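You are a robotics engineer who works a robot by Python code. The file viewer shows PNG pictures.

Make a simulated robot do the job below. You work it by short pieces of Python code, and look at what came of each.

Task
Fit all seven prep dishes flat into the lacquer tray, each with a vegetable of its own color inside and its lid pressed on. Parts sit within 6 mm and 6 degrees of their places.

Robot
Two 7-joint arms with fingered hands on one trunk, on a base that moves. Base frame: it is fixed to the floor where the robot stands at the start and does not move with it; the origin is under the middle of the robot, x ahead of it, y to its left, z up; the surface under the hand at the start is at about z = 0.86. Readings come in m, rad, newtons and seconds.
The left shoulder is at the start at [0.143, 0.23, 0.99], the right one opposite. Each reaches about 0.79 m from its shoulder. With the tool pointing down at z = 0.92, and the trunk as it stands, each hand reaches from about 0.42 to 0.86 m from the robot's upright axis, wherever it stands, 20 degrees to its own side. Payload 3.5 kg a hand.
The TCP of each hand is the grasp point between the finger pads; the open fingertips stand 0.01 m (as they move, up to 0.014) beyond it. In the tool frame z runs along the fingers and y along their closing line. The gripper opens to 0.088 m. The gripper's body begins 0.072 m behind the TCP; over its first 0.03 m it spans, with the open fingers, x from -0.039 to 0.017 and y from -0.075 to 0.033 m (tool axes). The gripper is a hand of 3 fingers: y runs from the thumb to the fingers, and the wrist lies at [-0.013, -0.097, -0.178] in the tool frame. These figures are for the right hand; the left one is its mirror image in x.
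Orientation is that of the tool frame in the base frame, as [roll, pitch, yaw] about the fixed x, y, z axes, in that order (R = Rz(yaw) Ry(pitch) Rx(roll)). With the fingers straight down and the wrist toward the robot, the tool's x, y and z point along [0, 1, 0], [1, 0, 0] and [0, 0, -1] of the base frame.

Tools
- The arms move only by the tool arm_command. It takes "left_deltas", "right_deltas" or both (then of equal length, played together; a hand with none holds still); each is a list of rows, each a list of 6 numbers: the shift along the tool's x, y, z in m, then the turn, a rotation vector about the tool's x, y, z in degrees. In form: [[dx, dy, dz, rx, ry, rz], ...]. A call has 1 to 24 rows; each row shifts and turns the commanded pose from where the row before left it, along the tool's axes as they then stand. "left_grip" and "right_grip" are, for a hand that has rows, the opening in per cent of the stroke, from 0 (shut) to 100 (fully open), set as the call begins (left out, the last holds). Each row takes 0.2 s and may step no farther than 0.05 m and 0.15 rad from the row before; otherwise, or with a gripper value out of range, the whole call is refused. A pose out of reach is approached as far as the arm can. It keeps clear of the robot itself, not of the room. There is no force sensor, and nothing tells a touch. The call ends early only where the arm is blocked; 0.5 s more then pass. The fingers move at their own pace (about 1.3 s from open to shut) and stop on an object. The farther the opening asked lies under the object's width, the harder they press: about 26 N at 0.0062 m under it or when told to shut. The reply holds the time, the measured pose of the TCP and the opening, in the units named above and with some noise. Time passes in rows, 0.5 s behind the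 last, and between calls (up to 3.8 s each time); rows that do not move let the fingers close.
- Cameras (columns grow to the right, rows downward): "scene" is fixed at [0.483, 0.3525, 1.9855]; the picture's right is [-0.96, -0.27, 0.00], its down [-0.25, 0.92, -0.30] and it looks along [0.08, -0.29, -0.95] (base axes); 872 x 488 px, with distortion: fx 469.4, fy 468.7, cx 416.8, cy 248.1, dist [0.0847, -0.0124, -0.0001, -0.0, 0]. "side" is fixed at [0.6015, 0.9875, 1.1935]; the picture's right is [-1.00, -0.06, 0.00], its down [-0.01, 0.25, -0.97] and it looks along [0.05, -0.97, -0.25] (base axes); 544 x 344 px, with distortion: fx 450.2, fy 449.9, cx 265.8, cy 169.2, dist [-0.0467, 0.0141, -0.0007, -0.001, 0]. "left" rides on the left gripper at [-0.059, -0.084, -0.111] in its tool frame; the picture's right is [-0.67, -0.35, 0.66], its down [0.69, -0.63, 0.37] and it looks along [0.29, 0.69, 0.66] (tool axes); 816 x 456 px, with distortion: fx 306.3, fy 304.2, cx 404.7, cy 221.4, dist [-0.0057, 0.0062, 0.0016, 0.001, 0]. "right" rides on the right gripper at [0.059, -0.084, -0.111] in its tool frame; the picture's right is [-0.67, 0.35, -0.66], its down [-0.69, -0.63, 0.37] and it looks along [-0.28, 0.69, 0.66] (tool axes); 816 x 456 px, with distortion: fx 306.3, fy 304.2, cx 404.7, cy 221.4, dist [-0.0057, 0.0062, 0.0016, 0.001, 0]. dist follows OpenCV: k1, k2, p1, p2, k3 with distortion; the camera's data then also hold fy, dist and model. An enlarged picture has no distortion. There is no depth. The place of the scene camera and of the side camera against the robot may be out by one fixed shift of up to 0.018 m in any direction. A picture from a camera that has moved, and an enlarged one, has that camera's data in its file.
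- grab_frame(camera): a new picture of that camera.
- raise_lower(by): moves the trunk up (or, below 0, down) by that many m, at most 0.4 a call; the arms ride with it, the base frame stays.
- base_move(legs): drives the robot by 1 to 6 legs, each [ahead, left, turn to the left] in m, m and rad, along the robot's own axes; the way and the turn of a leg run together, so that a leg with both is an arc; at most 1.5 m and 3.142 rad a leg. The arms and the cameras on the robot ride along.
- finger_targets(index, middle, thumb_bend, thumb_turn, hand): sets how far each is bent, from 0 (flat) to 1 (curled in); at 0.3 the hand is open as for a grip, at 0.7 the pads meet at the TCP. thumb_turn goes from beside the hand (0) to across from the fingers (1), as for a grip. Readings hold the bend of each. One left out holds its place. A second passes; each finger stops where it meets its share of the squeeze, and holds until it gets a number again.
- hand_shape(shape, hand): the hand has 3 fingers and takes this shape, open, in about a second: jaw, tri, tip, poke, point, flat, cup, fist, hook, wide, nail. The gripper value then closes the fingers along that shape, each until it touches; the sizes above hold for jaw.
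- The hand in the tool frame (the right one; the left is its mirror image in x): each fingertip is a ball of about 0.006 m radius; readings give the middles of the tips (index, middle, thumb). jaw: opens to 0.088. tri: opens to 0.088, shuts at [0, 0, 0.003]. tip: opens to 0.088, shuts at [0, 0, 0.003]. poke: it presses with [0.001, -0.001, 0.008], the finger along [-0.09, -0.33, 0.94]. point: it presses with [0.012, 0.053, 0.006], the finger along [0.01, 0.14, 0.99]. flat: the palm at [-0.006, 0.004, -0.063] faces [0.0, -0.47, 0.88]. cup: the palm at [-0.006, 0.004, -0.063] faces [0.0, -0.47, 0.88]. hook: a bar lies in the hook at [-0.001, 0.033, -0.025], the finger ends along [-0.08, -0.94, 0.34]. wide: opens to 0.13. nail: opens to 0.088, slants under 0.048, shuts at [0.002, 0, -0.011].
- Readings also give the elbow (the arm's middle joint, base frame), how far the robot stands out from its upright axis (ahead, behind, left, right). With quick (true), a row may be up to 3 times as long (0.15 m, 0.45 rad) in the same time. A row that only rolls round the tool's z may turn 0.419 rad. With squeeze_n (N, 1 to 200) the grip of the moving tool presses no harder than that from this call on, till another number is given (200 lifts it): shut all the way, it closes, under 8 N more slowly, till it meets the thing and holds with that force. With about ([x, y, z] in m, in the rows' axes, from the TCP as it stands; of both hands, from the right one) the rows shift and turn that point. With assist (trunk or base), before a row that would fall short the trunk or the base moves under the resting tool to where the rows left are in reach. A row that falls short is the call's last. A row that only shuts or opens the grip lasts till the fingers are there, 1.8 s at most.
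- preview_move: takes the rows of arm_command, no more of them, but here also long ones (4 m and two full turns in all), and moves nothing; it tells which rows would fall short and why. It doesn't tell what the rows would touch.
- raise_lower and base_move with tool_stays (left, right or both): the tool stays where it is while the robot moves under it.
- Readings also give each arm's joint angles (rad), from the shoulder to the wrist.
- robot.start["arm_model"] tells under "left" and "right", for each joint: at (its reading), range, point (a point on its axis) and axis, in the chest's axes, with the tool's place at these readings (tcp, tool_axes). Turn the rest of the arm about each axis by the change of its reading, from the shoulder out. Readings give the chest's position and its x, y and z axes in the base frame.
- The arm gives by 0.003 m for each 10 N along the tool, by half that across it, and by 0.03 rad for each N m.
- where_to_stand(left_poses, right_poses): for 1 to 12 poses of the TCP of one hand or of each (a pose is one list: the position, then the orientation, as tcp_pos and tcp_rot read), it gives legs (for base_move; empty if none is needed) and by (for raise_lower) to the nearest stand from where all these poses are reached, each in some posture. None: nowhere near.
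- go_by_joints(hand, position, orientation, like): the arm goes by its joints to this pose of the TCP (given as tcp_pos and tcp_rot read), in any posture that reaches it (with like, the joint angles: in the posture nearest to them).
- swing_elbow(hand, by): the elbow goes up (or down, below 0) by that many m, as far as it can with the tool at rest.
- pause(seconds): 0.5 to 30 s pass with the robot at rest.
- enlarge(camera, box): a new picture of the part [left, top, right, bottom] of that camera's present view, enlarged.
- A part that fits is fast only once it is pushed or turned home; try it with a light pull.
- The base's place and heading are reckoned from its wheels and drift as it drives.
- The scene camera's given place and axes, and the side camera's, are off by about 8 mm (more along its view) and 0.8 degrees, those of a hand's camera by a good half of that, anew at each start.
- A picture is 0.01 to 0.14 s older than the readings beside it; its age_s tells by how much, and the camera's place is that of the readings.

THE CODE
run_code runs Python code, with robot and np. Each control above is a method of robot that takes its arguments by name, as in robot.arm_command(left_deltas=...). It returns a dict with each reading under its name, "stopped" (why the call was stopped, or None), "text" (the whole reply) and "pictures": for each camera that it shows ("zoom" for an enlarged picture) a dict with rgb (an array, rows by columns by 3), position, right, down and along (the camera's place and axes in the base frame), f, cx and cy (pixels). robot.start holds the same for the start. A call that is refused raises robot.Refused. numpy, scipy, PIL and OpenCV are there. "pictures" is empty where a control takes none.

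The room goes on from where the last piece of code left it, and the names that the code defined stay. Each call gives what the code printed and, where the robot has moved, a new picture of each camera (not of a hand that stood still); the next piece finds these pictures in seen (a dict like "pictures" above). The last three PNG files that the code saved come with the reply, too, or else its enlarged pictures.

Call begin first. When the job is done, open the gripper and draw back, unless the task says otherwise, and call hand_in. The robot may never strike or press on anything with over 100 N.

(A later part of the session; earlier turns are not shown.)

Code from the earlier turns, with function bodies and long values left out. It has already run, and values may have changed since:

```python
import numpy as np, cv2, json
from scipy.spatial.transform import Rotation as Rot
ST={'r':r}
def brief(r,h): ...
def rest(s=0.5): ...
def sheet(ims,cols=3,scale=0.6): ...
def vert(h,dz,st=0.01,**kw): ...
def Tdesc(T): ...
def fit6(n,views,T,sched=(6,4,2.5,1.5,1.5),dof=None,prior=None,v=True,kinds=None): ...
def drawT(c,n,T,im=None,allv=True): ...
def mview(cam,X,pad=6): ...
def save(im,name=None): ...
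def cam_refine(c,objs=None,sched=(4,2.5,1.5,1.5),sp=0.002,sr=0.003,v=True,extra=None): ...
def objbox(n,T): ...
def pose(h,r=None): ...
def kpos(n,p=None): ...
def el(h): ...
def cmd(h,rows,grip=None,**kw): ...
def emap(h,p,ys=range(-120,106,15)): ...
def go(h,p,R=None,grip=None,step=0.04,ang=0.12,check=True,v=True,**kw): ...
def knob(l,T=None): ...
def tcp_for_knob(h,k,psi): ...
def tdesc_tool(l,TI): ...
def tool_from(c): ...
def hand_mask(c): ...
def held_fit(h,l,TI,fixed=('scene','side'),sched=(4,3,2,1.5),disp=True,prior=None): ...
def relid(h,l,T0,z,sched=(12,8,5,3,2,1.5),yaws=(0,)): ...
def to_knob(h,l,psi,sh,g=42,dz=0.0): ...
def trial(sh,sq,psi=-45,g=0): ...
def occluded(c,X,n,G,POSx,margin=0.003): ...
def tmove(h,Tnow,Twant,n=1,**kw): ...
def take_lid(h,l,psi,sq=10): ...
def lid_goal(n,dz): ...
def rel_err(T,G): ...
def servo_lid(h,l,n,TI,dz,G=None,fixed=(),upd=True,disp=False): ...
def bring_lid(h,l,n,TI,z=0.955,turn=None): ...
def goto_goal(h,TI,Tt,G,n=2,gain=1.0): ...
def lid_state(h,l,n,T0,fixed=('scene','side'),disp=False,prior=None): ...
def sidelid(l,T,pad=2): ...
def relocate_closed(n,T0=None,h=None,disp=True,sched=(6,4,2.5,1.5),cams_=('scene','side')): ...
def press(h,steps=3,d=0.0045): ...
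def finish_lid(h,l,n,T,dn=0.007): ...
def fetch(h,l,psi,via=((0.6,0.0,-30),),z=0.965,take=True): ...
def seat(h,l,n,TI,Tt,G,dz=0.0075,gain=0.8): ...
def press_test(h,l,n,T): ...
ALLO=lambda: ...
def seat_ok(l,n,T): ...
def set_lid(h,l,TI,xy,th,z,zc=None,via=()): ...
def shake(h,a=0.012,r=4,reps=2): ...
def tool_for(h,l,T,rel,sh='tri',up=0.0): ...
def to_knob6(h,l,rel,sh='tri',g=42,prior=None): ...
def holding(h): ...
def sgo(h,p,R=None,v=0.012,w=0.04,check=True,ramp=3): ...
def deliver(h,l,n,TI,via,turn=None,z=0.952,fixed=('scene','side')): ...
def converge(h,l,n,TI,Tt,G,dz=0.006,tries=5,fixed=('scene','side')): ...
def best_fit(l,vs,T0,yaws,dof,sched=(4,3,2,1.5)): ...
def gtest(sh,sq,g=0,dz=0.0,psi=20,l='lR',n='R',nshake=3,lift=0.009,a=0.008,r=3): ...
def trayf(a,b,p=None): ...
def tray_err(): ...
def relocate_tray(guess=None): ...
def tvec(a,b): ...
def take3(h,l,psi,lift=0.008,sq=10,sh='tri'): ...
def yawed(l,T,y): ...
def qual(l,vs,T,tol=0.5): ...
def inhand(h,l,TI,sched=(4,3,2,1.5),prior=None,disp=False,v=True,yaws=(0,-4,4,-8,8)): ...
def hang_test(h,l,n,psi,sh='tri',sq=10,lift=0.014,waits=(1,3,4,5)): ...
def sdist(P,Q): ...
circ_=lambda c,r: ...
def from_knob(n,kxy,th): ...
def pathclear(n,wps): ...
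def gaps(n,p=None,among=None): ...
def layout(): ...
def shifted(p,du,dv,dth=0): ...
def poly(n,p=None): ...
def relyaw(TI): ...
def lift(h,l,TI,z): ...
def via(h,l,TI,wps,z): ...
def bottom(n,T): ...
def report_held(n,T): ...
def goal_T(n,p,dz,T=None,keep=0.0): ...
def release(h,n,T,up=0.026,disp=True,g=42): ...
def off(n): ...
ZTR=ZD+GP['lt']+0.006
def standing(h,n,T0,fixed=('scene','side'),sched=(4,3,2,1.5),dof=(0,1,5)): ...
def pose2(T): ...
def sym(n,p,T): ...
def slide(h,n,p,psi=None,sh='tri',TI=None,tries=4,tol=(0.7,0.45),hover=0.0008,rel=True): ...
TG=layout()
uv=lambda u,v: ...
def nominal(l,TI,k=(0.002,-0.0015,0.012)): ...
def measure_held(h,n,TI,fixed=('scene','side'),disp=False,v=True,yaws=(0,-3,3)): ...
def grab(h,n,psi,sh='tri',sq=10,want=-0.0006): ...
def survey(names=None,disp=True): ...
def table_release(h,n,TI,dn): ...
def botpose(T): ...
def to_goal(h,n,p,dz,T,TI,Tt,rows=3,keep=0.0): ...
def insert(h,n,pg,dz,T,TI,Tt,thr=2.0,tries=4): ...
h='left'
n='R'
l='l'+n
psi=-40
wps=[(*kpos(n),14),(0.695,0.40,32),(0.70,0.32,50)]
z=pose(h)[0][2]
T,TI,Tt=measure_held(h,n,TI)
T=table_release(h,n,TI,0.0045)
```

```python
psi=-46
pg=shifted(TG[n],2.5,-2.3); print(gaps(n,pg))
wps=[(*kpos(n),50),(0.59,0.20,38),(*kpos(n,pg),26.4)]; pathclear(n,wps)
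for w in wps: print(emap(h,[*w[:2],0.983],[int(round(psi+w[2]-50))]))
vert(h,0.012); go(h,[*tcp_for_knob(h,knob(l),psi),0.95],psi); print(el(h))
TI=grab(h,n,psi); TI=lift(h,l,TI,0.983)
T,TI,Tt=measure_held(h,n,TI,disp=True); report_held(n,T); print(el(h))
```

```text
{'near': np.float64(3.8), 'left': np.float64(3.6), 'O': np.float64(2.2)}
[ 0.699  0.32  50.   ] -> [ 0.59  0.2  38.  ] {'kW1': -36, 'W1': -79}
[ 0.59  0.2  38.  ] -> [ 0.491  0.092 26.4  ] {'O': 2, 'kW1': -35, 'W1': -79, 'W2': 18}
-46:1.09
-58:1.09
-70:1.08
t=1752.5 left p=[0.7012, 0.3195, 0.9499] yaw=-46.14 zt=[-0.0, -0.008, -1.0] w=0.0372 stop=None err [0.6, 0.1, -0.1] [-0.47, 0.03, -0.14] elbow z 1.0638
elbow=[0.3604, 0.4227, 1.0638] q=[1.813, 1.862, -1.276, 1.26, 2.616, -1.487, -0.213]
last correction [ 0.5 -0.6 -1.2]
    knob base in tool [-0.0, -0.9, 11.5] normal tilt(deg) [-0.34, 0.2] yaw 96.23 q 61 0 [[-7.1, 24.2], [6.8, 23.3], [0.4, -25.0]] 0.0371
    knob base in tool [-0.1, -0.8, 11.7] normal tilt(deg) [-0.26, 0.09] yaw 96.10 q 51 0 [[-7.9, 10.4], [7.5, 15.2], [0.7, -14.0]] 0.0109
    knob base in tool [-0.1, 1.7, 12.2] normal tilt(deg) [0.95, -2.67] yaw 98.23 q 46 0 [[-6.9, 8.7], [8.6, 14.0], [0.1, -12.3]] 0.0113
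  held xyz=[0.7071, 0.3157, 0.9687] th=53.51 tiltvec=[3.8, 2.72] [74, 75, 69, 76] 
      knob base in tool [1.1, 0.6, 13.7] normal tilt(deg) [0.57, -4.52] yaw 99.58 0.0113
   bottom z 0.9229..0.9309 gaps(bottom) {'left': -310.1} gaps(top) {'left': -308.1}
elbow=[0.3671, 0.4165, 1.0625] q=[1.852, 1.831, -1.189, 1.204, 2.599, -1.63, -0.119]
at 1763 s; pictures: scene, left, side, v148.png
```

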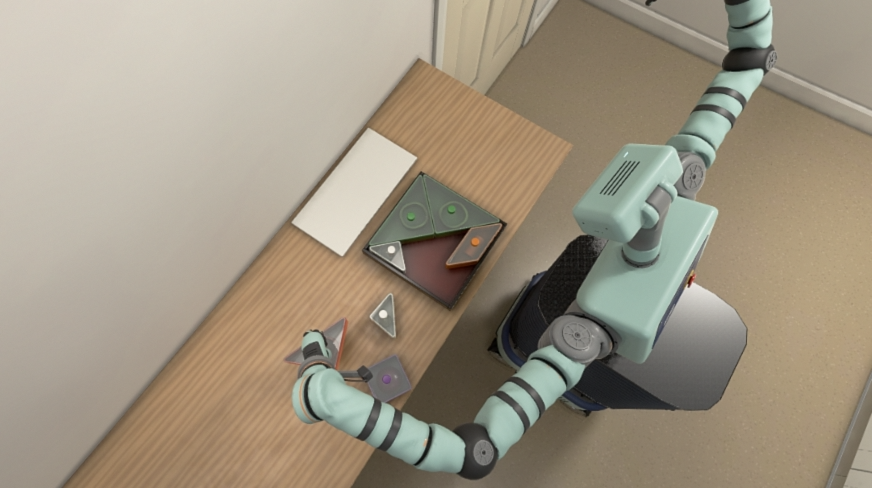

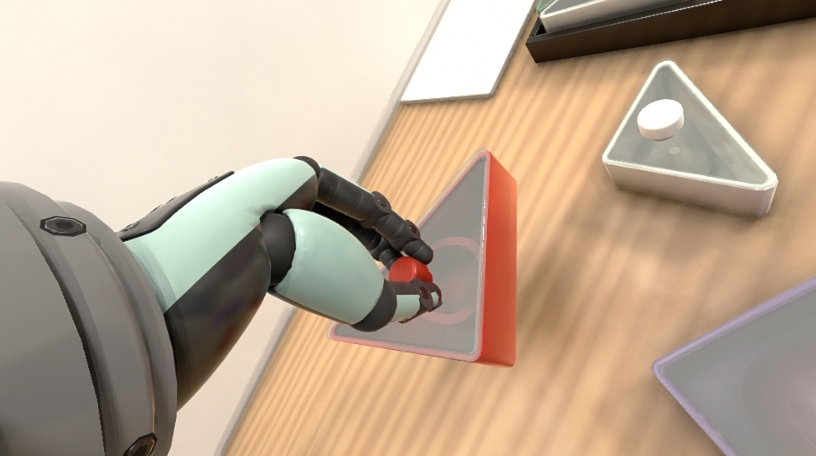

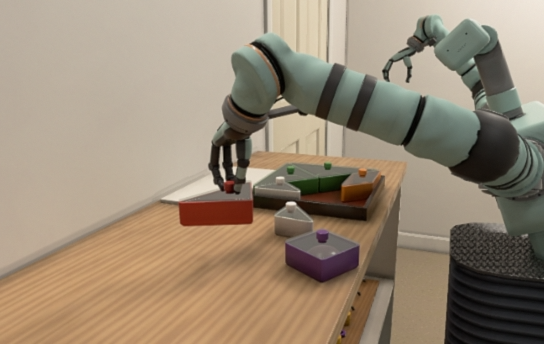

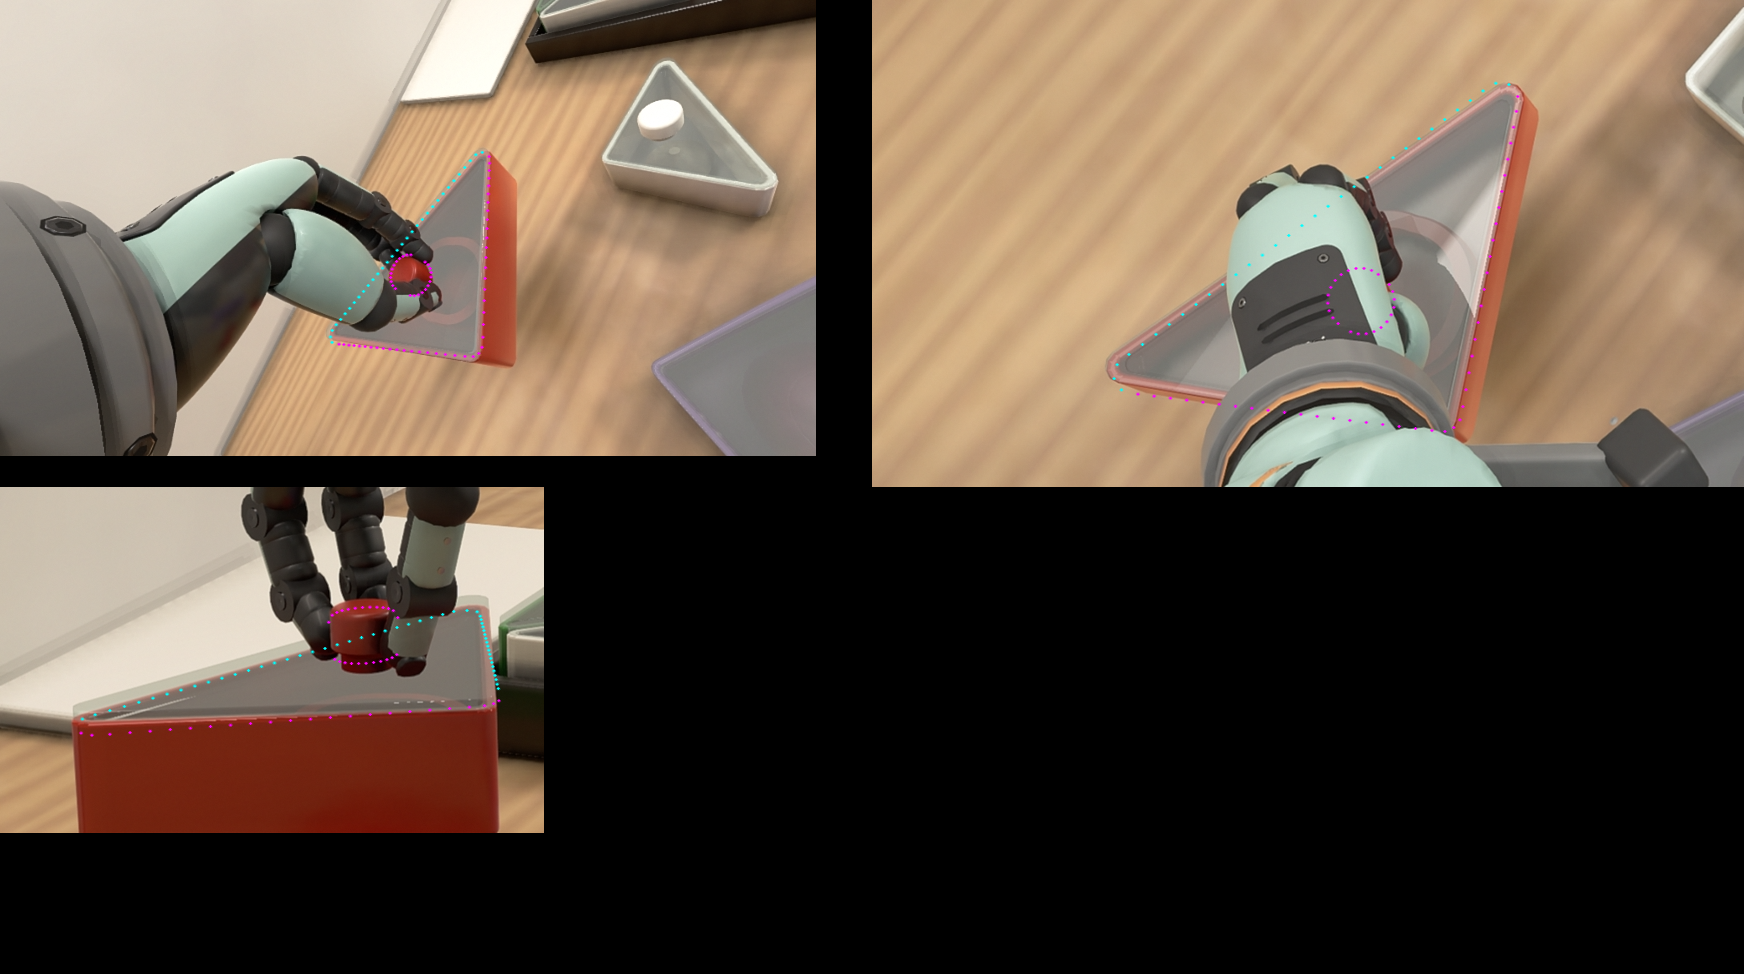

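```python
def measure_held(h,n,TI,fixed=('scene','side'),disp=False,v=True,yaws=(0,-3,3),dzs=(0,)):
    l='l'+n; rest(); c=mview(h,None); c['mask']=hand_mask(c); c=cam_refine(c,objs=ALLO(),sp=0.0012,sr=0.002,v=False); Tt=tool_from(c)
    vs=[c]+[mview(k,objbox(l,Tt@TI),8) for k in fixed]; out=[]
    starts=[Tt@TI]
    for dz in dzs:
        for y in yaws:
            T0=yawed(l,Tt@nominal(l,TI),y); T0[2,3]+=dz; starts.append(T0)
    for T0 in starts:
        T=fit6(l,vs,T0,sched=(4,3,2,1.5),prior=[0.002]*3+[0.04]*3,v=False); out.append((qual(l,vs,T),T))
    q,T=max(out,key=lambda a:a[0]); TI=np.linalg.inv(Tt)@T; globals()['LASTVS']=vs
    if v: print('  held',Tdesc(T),[int(a[0]) for a in out],'\n     ',tdesc_tool(l,TI),ST['r'][h+'_gripper_width'],(np.array(ST['r'][h+'_fingertips'])[:,:2]*1000).round(1).tolist())
    if disp: save(sheet([drawT(x,l,T,allv=False) for x in vs],2,1))
    return T,TI,Tt
TI=nominal(l,TI); TI=inhand(h,l,TI,yaws=(0,-3,3))
TI=via(h,l,TI,wps[1:],0.983)
sgo(h,np.r_[pose(h)[0][:2],0.968],None,v=0.006,ramp=1)
T,TI,Tt=measure_held(h,n,TI,disp=True,dzs=(0,0.002,-0.002)); report_held(n,T); print(el(h))
```

```text
    knob base in tool [1.4, 0.4, 12.4] normal tilt(deg) [-0.04, -0.68] yaw 97.11 q 45 -3 [[-6.9, 8.7], [8.6, 14.0], [0.1, -12.3]] 0.0113
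    knob base in tool [0.5, 2.2, 12.9] normal tilt(deg) [0.96, -1.47] yaw 97.82 q 48 0 [[-6.9, 8.7], [8.6, 14.0], [0.1, -12.3]] 0.0112
    knob base in tool [2.4, 0.4, 12.2] normal tilt(deg) [1.86, -0.41] yaw 95.84 q 45 0 [[-6.9, 9.6], [8.6, 14.0], [1.5, -10.8]] 0.0085
  held xyz=[0.4979, 0.0838, 0.9537] th=24.41 tiltvec=[1.98, -1.16] [125, 125, 124, 125, 125, 123, 124, 125, 124, 125] 
      knob base in tool [2.3, 0.7, 12.4] normal tilt(deg) [2.04, -1.66] yaw 96.13 0.0082 [[-6.9, 9.6], [8.6, 14.0], [1.5, -10.8]]
   bottom z 0.9087..0.9137 gaps(bottom) {'near': 6.4, 'left': 1.2, 'O': 1.6, 'W2': 14.8} gaps(top) {'near': 6.0, 'left': 2.9, 'O': 0.7, 'W2': 15.3}
elbow=[0.3308, 0.4321, 1.0792] q=[1.834, 1.943, -0.956, 2.229, 2.553, -1.318, 0.257]
at 1772 s; pictures: scene, left, side, v149.png
```

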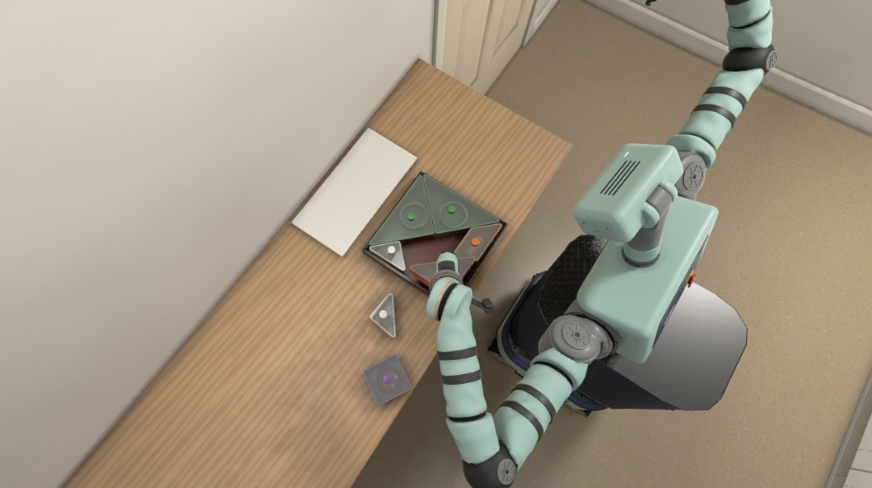

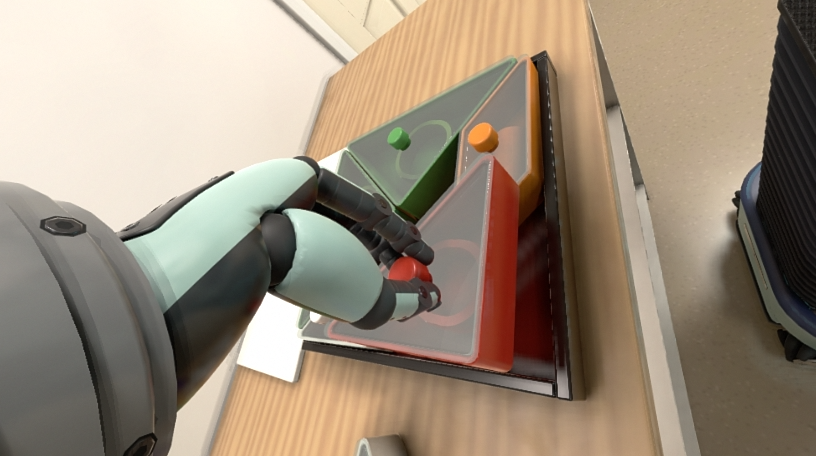

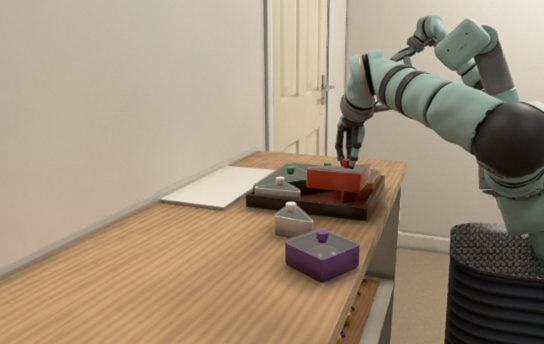

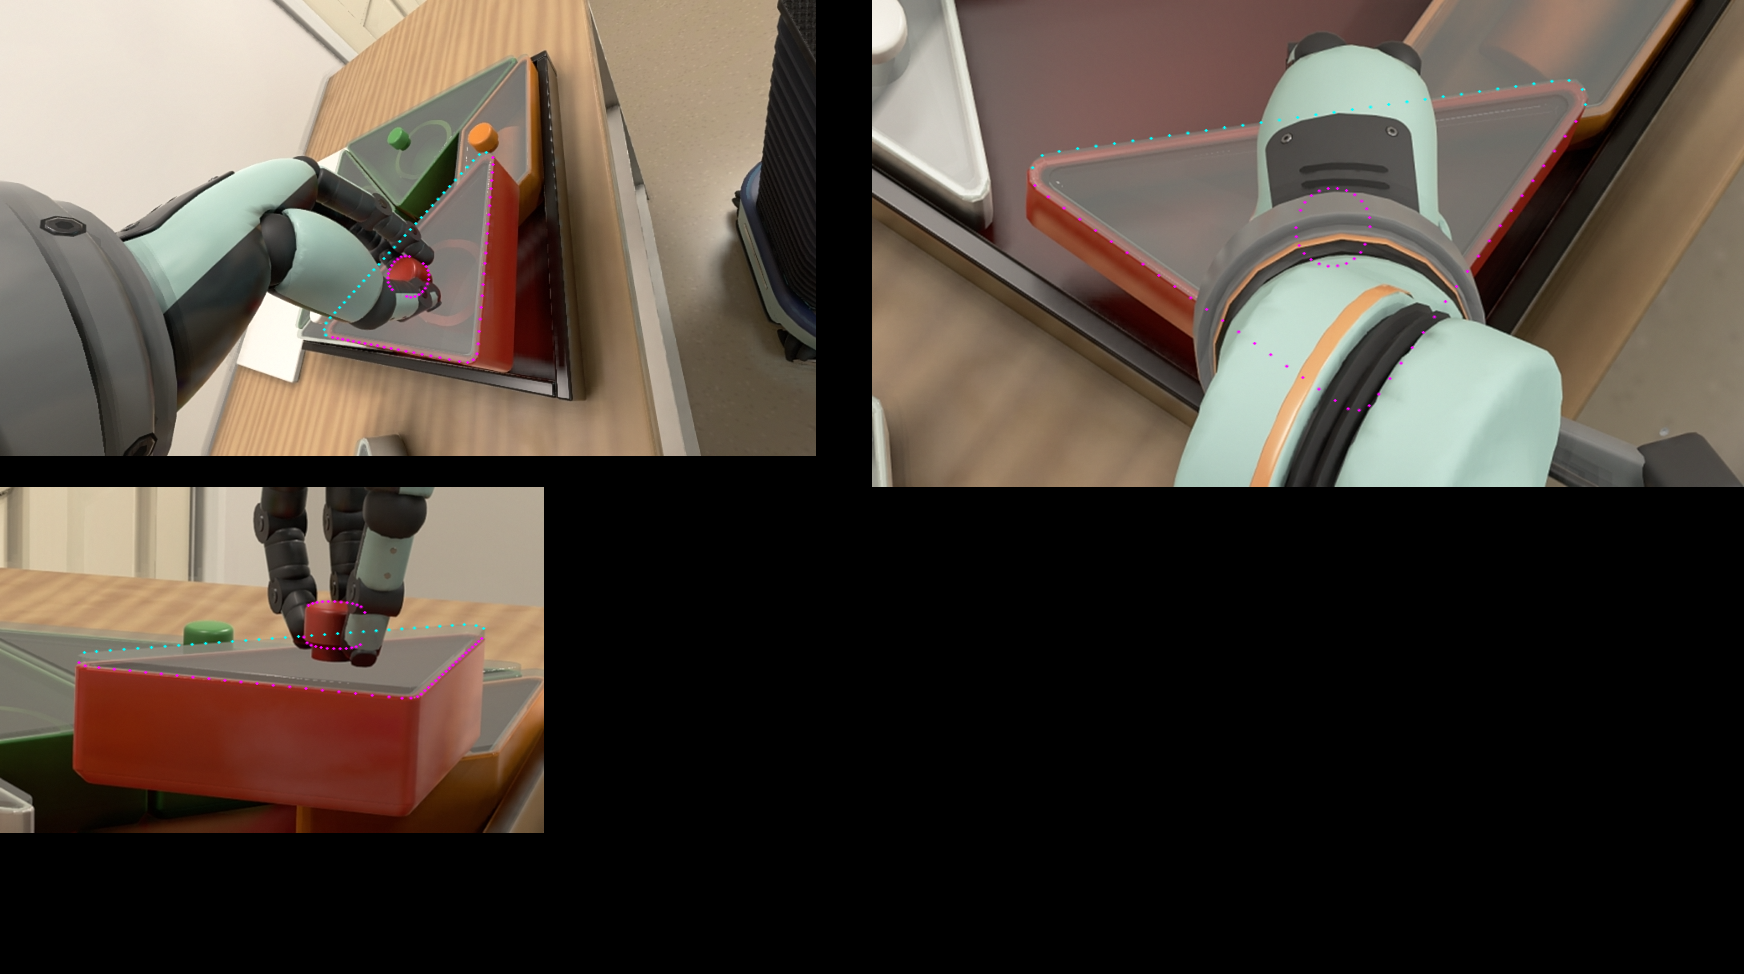

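```python
p1=shifted(TG[n],1.0,-1.0)
G1_=goal_T(n,sym(n,p1,T),0.045); G2_=goal_T(n,sym(n,p1,T),0.030)
def tpath(h,Tt,goals,TI):
    rows=[]; A=Tt
    for G,k in goals:
        B=G@np.linalg.inv(TI); rv=Rot.from_matrix(A[:3,:3].T@B[:3,:3]).as_rotvec()
        for i in range(k):
            Ri=A[:3,:3]@Rot.from_rotvec(rv*i/k).as_matrix(); rows.append(list(np.r_[Ri.T@(B[:3,3]-A[:3,3])/k,np.degrees(rv/k)]))
        A=B
    return cmd(h,rows)
r=tpath(h,Tt,[(G1_,2),(G2_,3)],TI); print(brief(r,h))
T,TI,Tt=measure_held(h,n,TI,yaws=(0,)); report_held(n,T)
if np.degrees(np.arccos(T[2,2]))<3:
    r=tpath(h,Tt,[(goal_T(n,sym(n,pg,T),0.028),2),(goal_T(n,sym(n,pg,T),0.012),4)],TI); print(brief(r,h))
    T,TI,Tt=measure_held(h,n,TI,yaws=(0,),disp=True); report_held(n,T)
    if np.degrees(np.arccos(T[2,2]))<3.5 and T[2,3]<ZTR+0.015:
        G=to_goal(h,n,shifted(TG[n],1,-1),-0.0003,T,TI,Tt,3); T,TI,Tt=measure_held(h,n,TI,yaws=(0,),disp=True); report_held(n,T)
```

```text
t=1773.2 left p=[0.4867, 0.0945, 0.9498] yaw=-69.58 zt=[-0.019, -0.039, -0.999] w=0.0082 stop=None
  held xyz=[0.4925, 0.088, 0.936] th=28.40 tiltvec=[-1.46, 1.32] [111, 113] 
      knob base in tool [2.1, 0.3, 12.7] normal tilt(deg) [0.16, -0.77] yaw 97.78 0.0104 [[-8.3, 7.9], [8.6, 14.0], [0.4, -11.1]]
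   bottom z 0.8919..0.8967 gaps(bottom) {'near': -0.0, 'left': 0.9, 'O': 2.0} gaps(top) {'near': 0.6, 'left': -0.4, 'O': 2.5}
t=1775.4 left p=[0.4862, 0.093, 0.931] yaw=-71.58 zt=[0.002, -0.009, -1.0] w=0.0109 stop=None
  held xyz=[0.4927, 0.0867, 0.9197] th=25.33 tiltvec=[-0.29, -0.03] [130, 131] 
      knob base in tool [2.1, -0.1, 12.1] normal tilt(deg) [0.08, -0.28] yaw 96.86 0.0109 [[-8.4, 7.8], [8.6, 14.0], [0.1, -12.3]]
   bottom z 0.8774..0.8779 gaps(bottom) {'near': 1.3, 'left': 2.5, 'O': 4.8} gaps(top) {'near': 1.2, 'left': 2.3, 'O': 5.0}
  held xyz=[0.4939, 0.0868, 0.9067] th=26.05 tiltvec=[-0.29, -0.31] [119, 119] 
      knob base in tool [1.5, -0.7, 11.1] normal tilt(deg) [0.39, -0.15] yaw 96.69 0.0104 [[-8.4, 7.8], [8.6, 14.0], [-0.4, -10.9]]
   bottom z 0.8643..0.8650 gaps(bottom) {'near': 3.3, 'left': 2.4, 'O': 3.4} gaps(top) {'near': 3.1, 'left': 2.3, 'O': 3.7}
at 1777 s; pictures: scene, left, side, v150.png, v151.png
```

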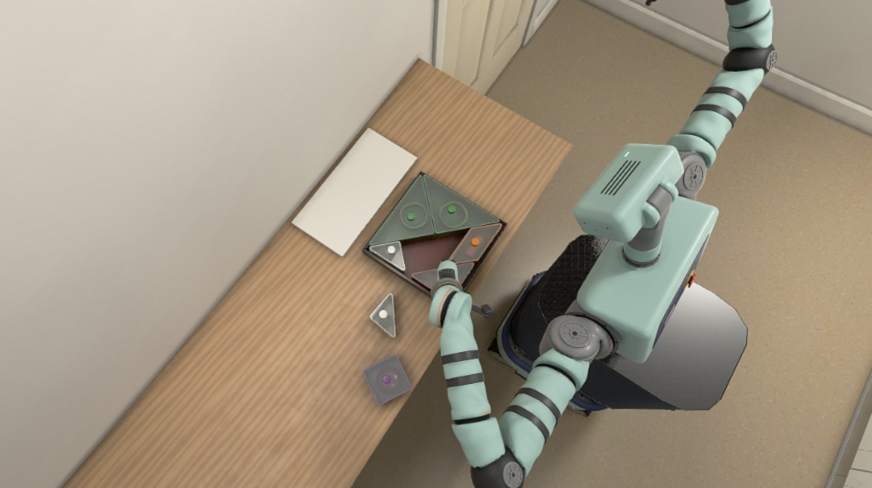

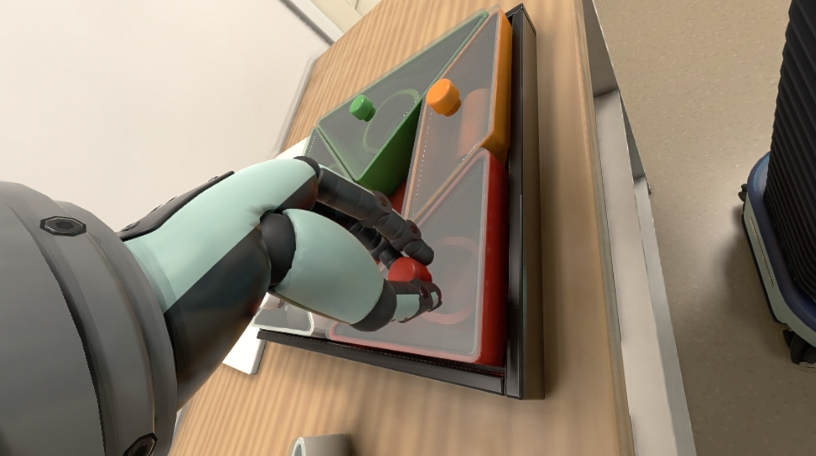

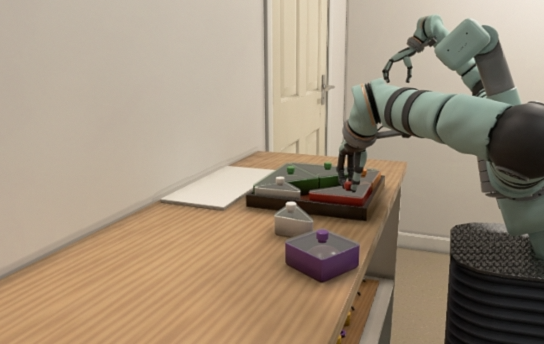

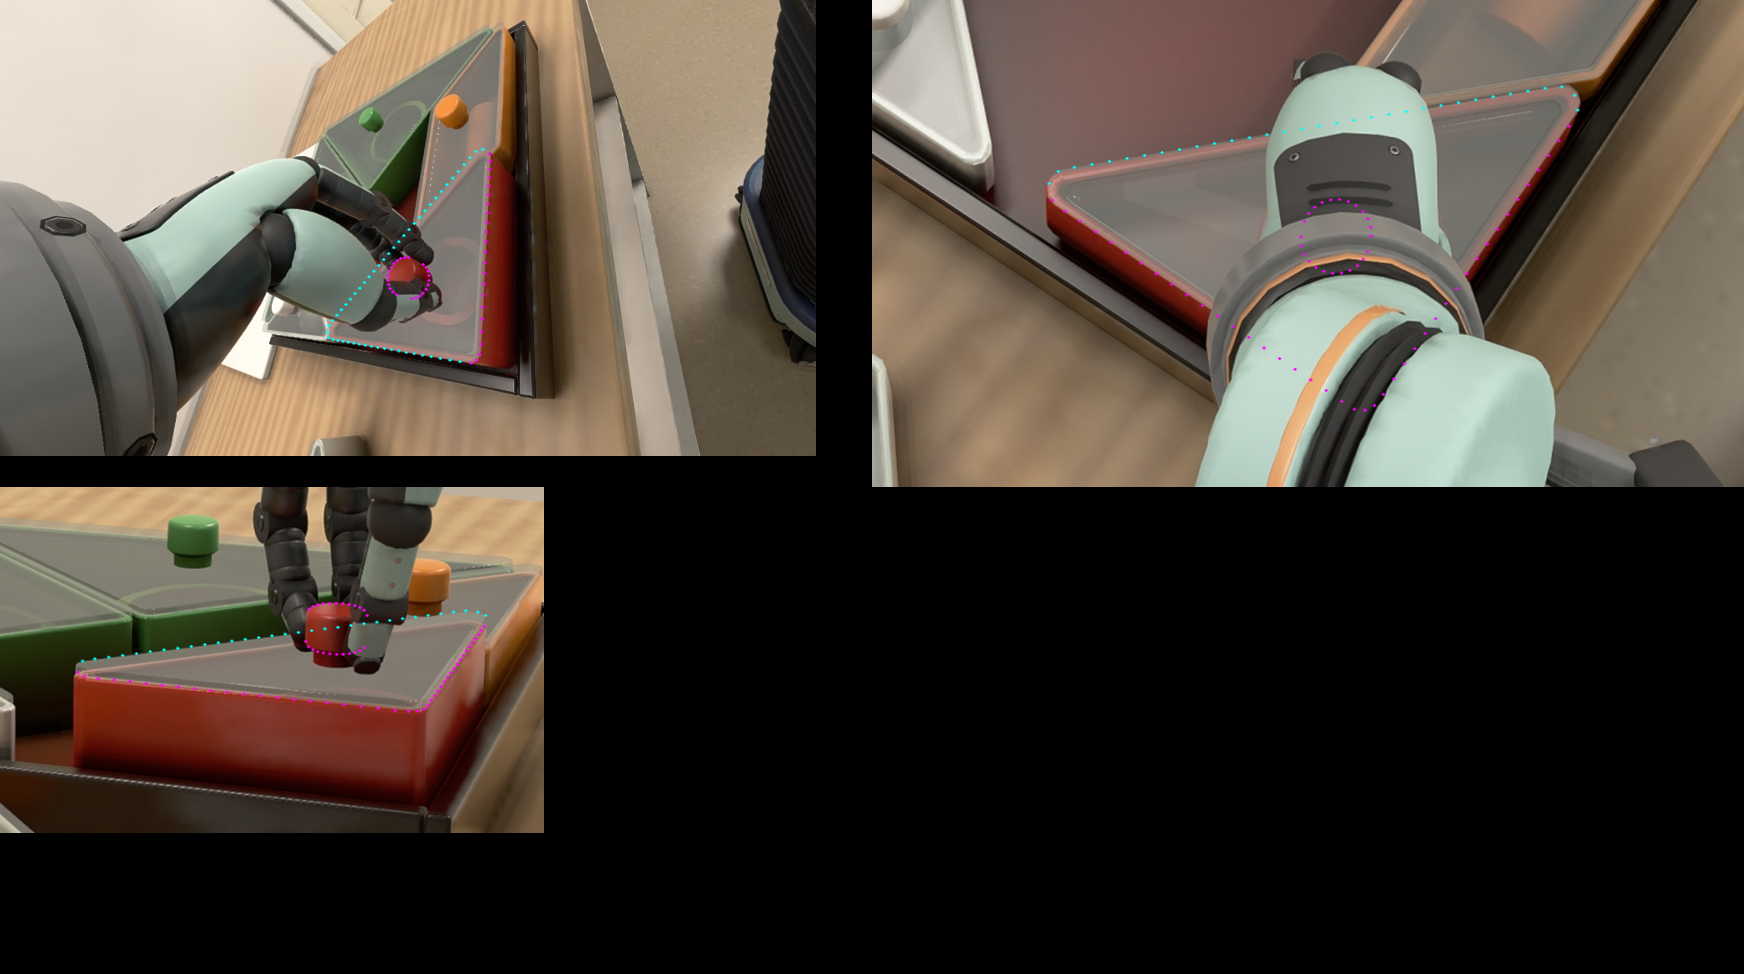

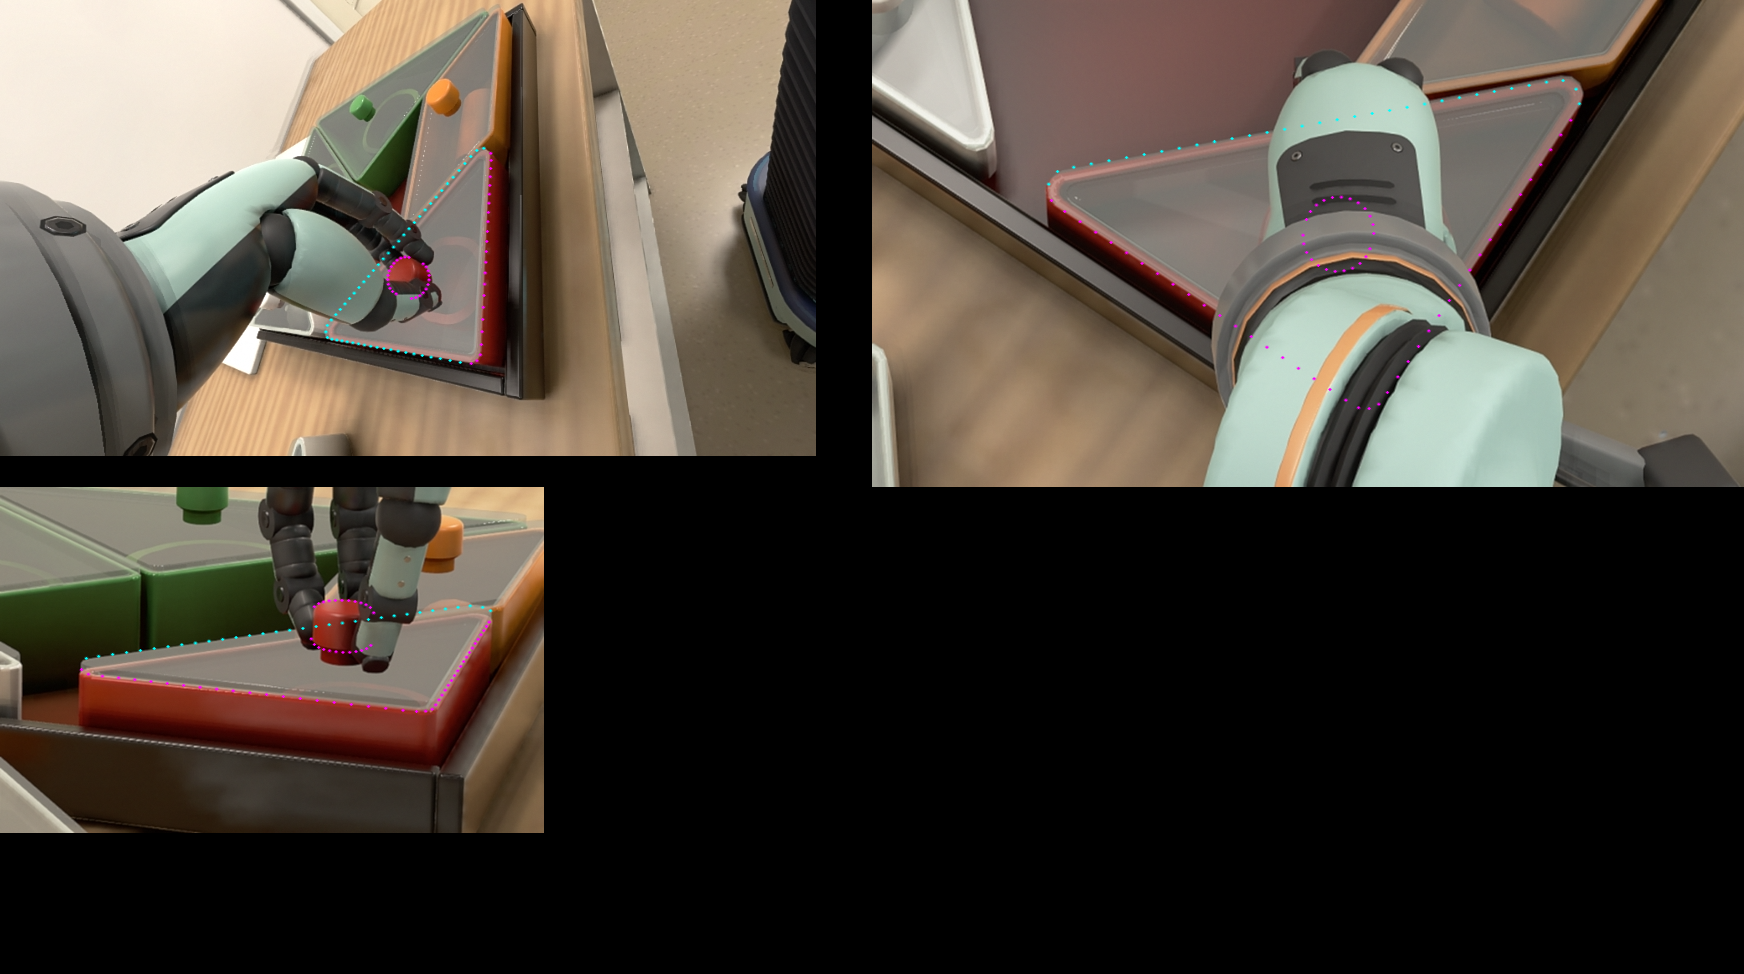

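```python
T=slide(h,n,shifted(TG[n],-1.3,1.3),TI=TI,tries=2,hover=0.0003)
vert(h,0.05); go(h,[0.60,0.18,1.0],-40); go(h,[0.70,0.26,0.99],-10); survey()
```

```text
slide 0 err [ 3.4 -2.5] -0.31 z 0.7 tilt [-0.3  0.2] {'near': 3.1, 'left': 2.3, 'O': 3.7}
  slide 1 err [ 0.  -1.5] -0.17 z 0.8 tilt [-0.3  0.7] {'near': -0.1, 'left': 1.4, 'O': 6.5}
  slide 2 err [ 0. -0.] -0.12 z 0.8 tilt [-0.2  0.7] {'near': -0.1, 'left': -0.0, 'O': 7.5}
fit lR xyz=[0.4917, 0.0898, 0.906] th=26.36 tiltvec=[0.0, 0.0] n [75, 36, 90] med 0.95 sd [0.15 0.13 0.  ] [0.   0.   0.14]
R off place: fwd -0.9 left 1.0 turn -0.05 {'near': 0.4, 'left': 0.3, 'O': 6.9}
t=1787.4 left p=[0.6029, 0.1822, 0.9993] yaw=-40.12 zt=[-0.009, -0.002, -1.0] w=0.0354 stop=None err [2.9, 2.2, -0.7] [-0.1, 0.5, -0.12] elbow z 1.0754
t=1789.4 left p=[0.6973, 0.2606, 0.9903] yaw=-9.75 zt=[0.004, -0.003, -1.0] w=0.0354 stop=None err [-2.7, 0.6, 0.3] [-0.16, -0.24, 0.25] elbow z 1.0627
tray [ 0.5429 -0.0135] -18.57
fit lG2 xyz=[0.5183, -0.091, 0.906] th=-18.45 tiltvec=[0.0, 0.0] n [128, 89] med 0.92 sd [0.14 0.1  0.  ] [0.  0.  0.1]
fit lO xyz=[0.4469, -0.0164, 0.906] th=-109.95 tiltvec=[0.0, 0.0] n [102, 75] med 0.61 sd [0.1  0.14 0.  ] [0.   0.   0.12]
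fit lG1 xyz=[0.6202, -0.0415, 0.906] th=71.55 tiltvec=[0.0, 0.0] n [128, 66] med 0.66 sd [0.09 0.16 0.  ] [0.   0.   0.09]
fit lW2 xyz=[0.6337, 0.0606, 0.906] th=161.84 tiltvec=[0.0, 0.0] n [56, 54] med 0.85 sd [0.16 0.13 0.  ] [0.   0.   0.28]
fit lR xyz=[0.4912, 0.0896, 0.906] th=26.28 tiltvec=[0.0, 0.0] n [98, 89] med 0.63 sd [0.11 0.11 0.  ] [0.   0.   0.14]
G2 off place: fwd 1.4 left -0.8 turn 0.12 {'far': 10.0, 'near': 12.9, 'right': 0.4, 'O': 1.9, 'G1': 2.5}
O off place: fwd 0.6 left -3.1 turn -1.39 {'near': 0.0, 'right': 8.4, 'G2': 1.9, 'R': 7.1}
G1 off place: fwd 1.6 left -2.0 turn 0.12 {'far': -0.4, 'left': 13.3, 'right': 9.6, 'G2': 2.5, 'W2': 2.4}
W2 off place: fwd 2.1 left -1.6 turn 0.41 {'far': 8.4, 'left': 2.3, 'G1': 2.4}
R off place: fwd -1.2 left 0.7 turn -0.15 {'near': -0.0, 'left': 0.6, 'O': 7.1}
at 1789 s; pictures: scene, left, side, v152.png
```

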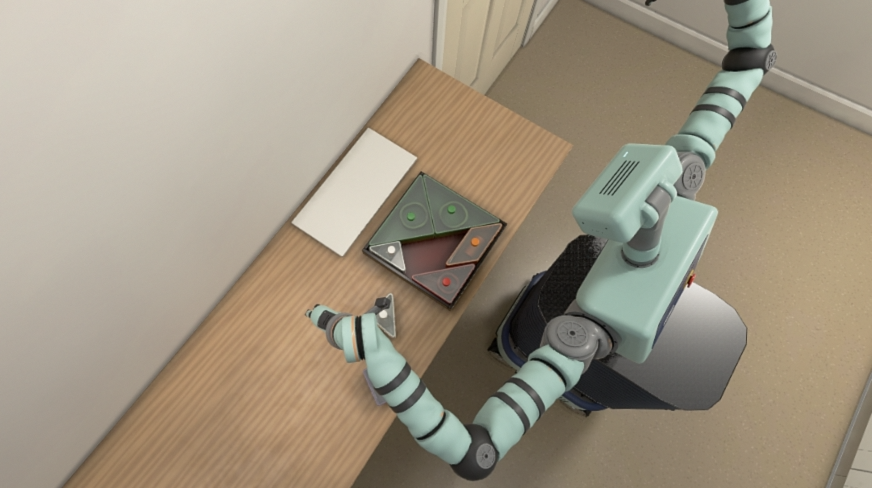

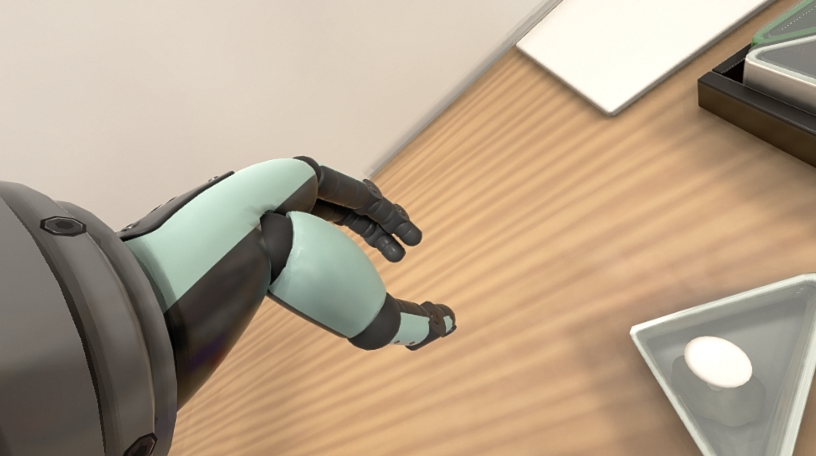

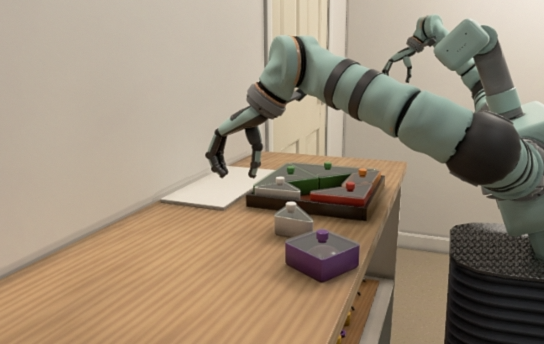

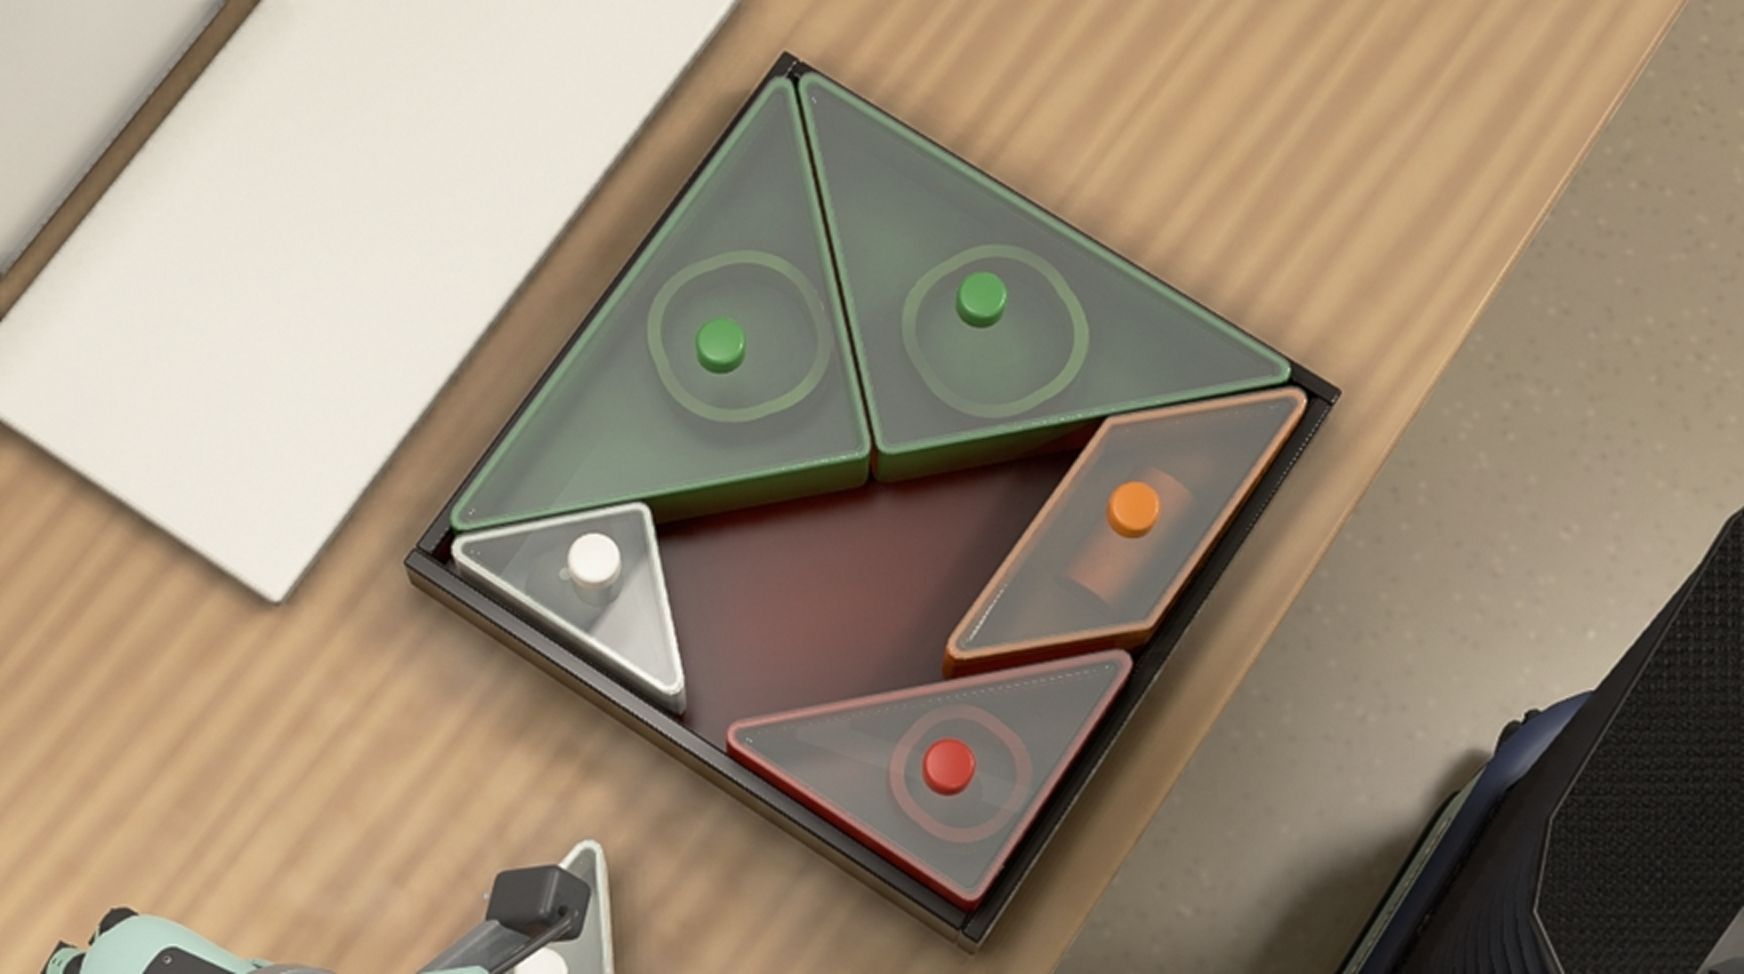

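```python
n='P'; l='l'+n
print('now',emap(h,[*kpos(n),0.912])); print('slot',emap(h,[*kpos(n,TG[n]),0.918]),'| hi',emap(h,[*kpos(n,TG[n]),0.983]))
for du,dv in [(0,0),(-2,-2),(-4,-5),(-5,-5),(-6,-7),(-5,-7),(2,2)]: print(du,dv,{k:float(v) for k,v in gaps(n,shifted(TG[n],du,dv)).items()})
go(h,[0.62,0.36,1.0],-35)
relocate_closed(n,None,h,disp=True)
```

```text
now -75:1.02 -60:1.07 -45:1.12 -30:1.12 -15:1.12 0:1.12 15:1.12 30:1.12 45:1.12 60:1.12 75:1.12 90:1.17
slot -120:0.98 -105:1.08 -90:1.12 -75:1.12 -60:1.12 -45:1.12 -30:1.12 -15:1.12 0:1.12 15:1.12 30:1.13 45:1.19 | hi -105:1.04 -90:1.12 -75:1.12 -60:1.12 -45:1.12 -30:1.12 -15:1.12 0:1.12 15:1.12 30:1.13 45:1.19
0 0 {'left': 4.2, 'G2': 9.6, 'O': 13.1, 'G1': 5.4, 'W2': 2.6, 'R': 3.6}
-2 -2 {'left': 6.2, 'G2': 7.8, 'O': 10.3, 'G1': 5.4, 'W2': 5.4, 'R': 3.6}
-4 -5 {'left': 9.2, 'G2': 5.5, 'O': 6.7, 'G1': 4.7, 'W2': 8.9, 'R': 4.4}
-5 -5 {'left': 9.2, 'G2': 5.8, 'O': 6.0, 'G1': 5.4, 'W2': 9.6, 'R': 3.7}
-6 -7 {'left': 11.2, 'G2': 4.4, 'O': 3.9, 'G1': 4.7, 'W2': 11.8, 'R': 4.4}
-5 -7 {'left': 11.2, 'G2': 3.9, 'O': 4.6, 'G1': 4.0, 'W2': 11.0, 'R': 5.1}
2 2 {'left': 2.2, 'G2': 11.5, 'O': 15.9, 'G1': 5.4, 'W2': -0.3, 'R': 3.6}
t=1790.7 left p=[0.621, 0.3598, 1.0005] yaw=-35.14 zt=[0.004, 0.002, -1.0] w=0.0353 stop=None err [1.0, -0.2, 0.5] [0.14, -0.21, -0.14] elbow z 1.0841
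fit lP xyz=[0.5594, 0.3387, 0.9] th=41.72 tiltvec=[0.0, 0.0] n [92, 61, 91] med 0.61 sd [0.09 0.1  0.  ] [0.   0.   0.21]
at 1791 s; pictures: scene, left, side, v153.png
```

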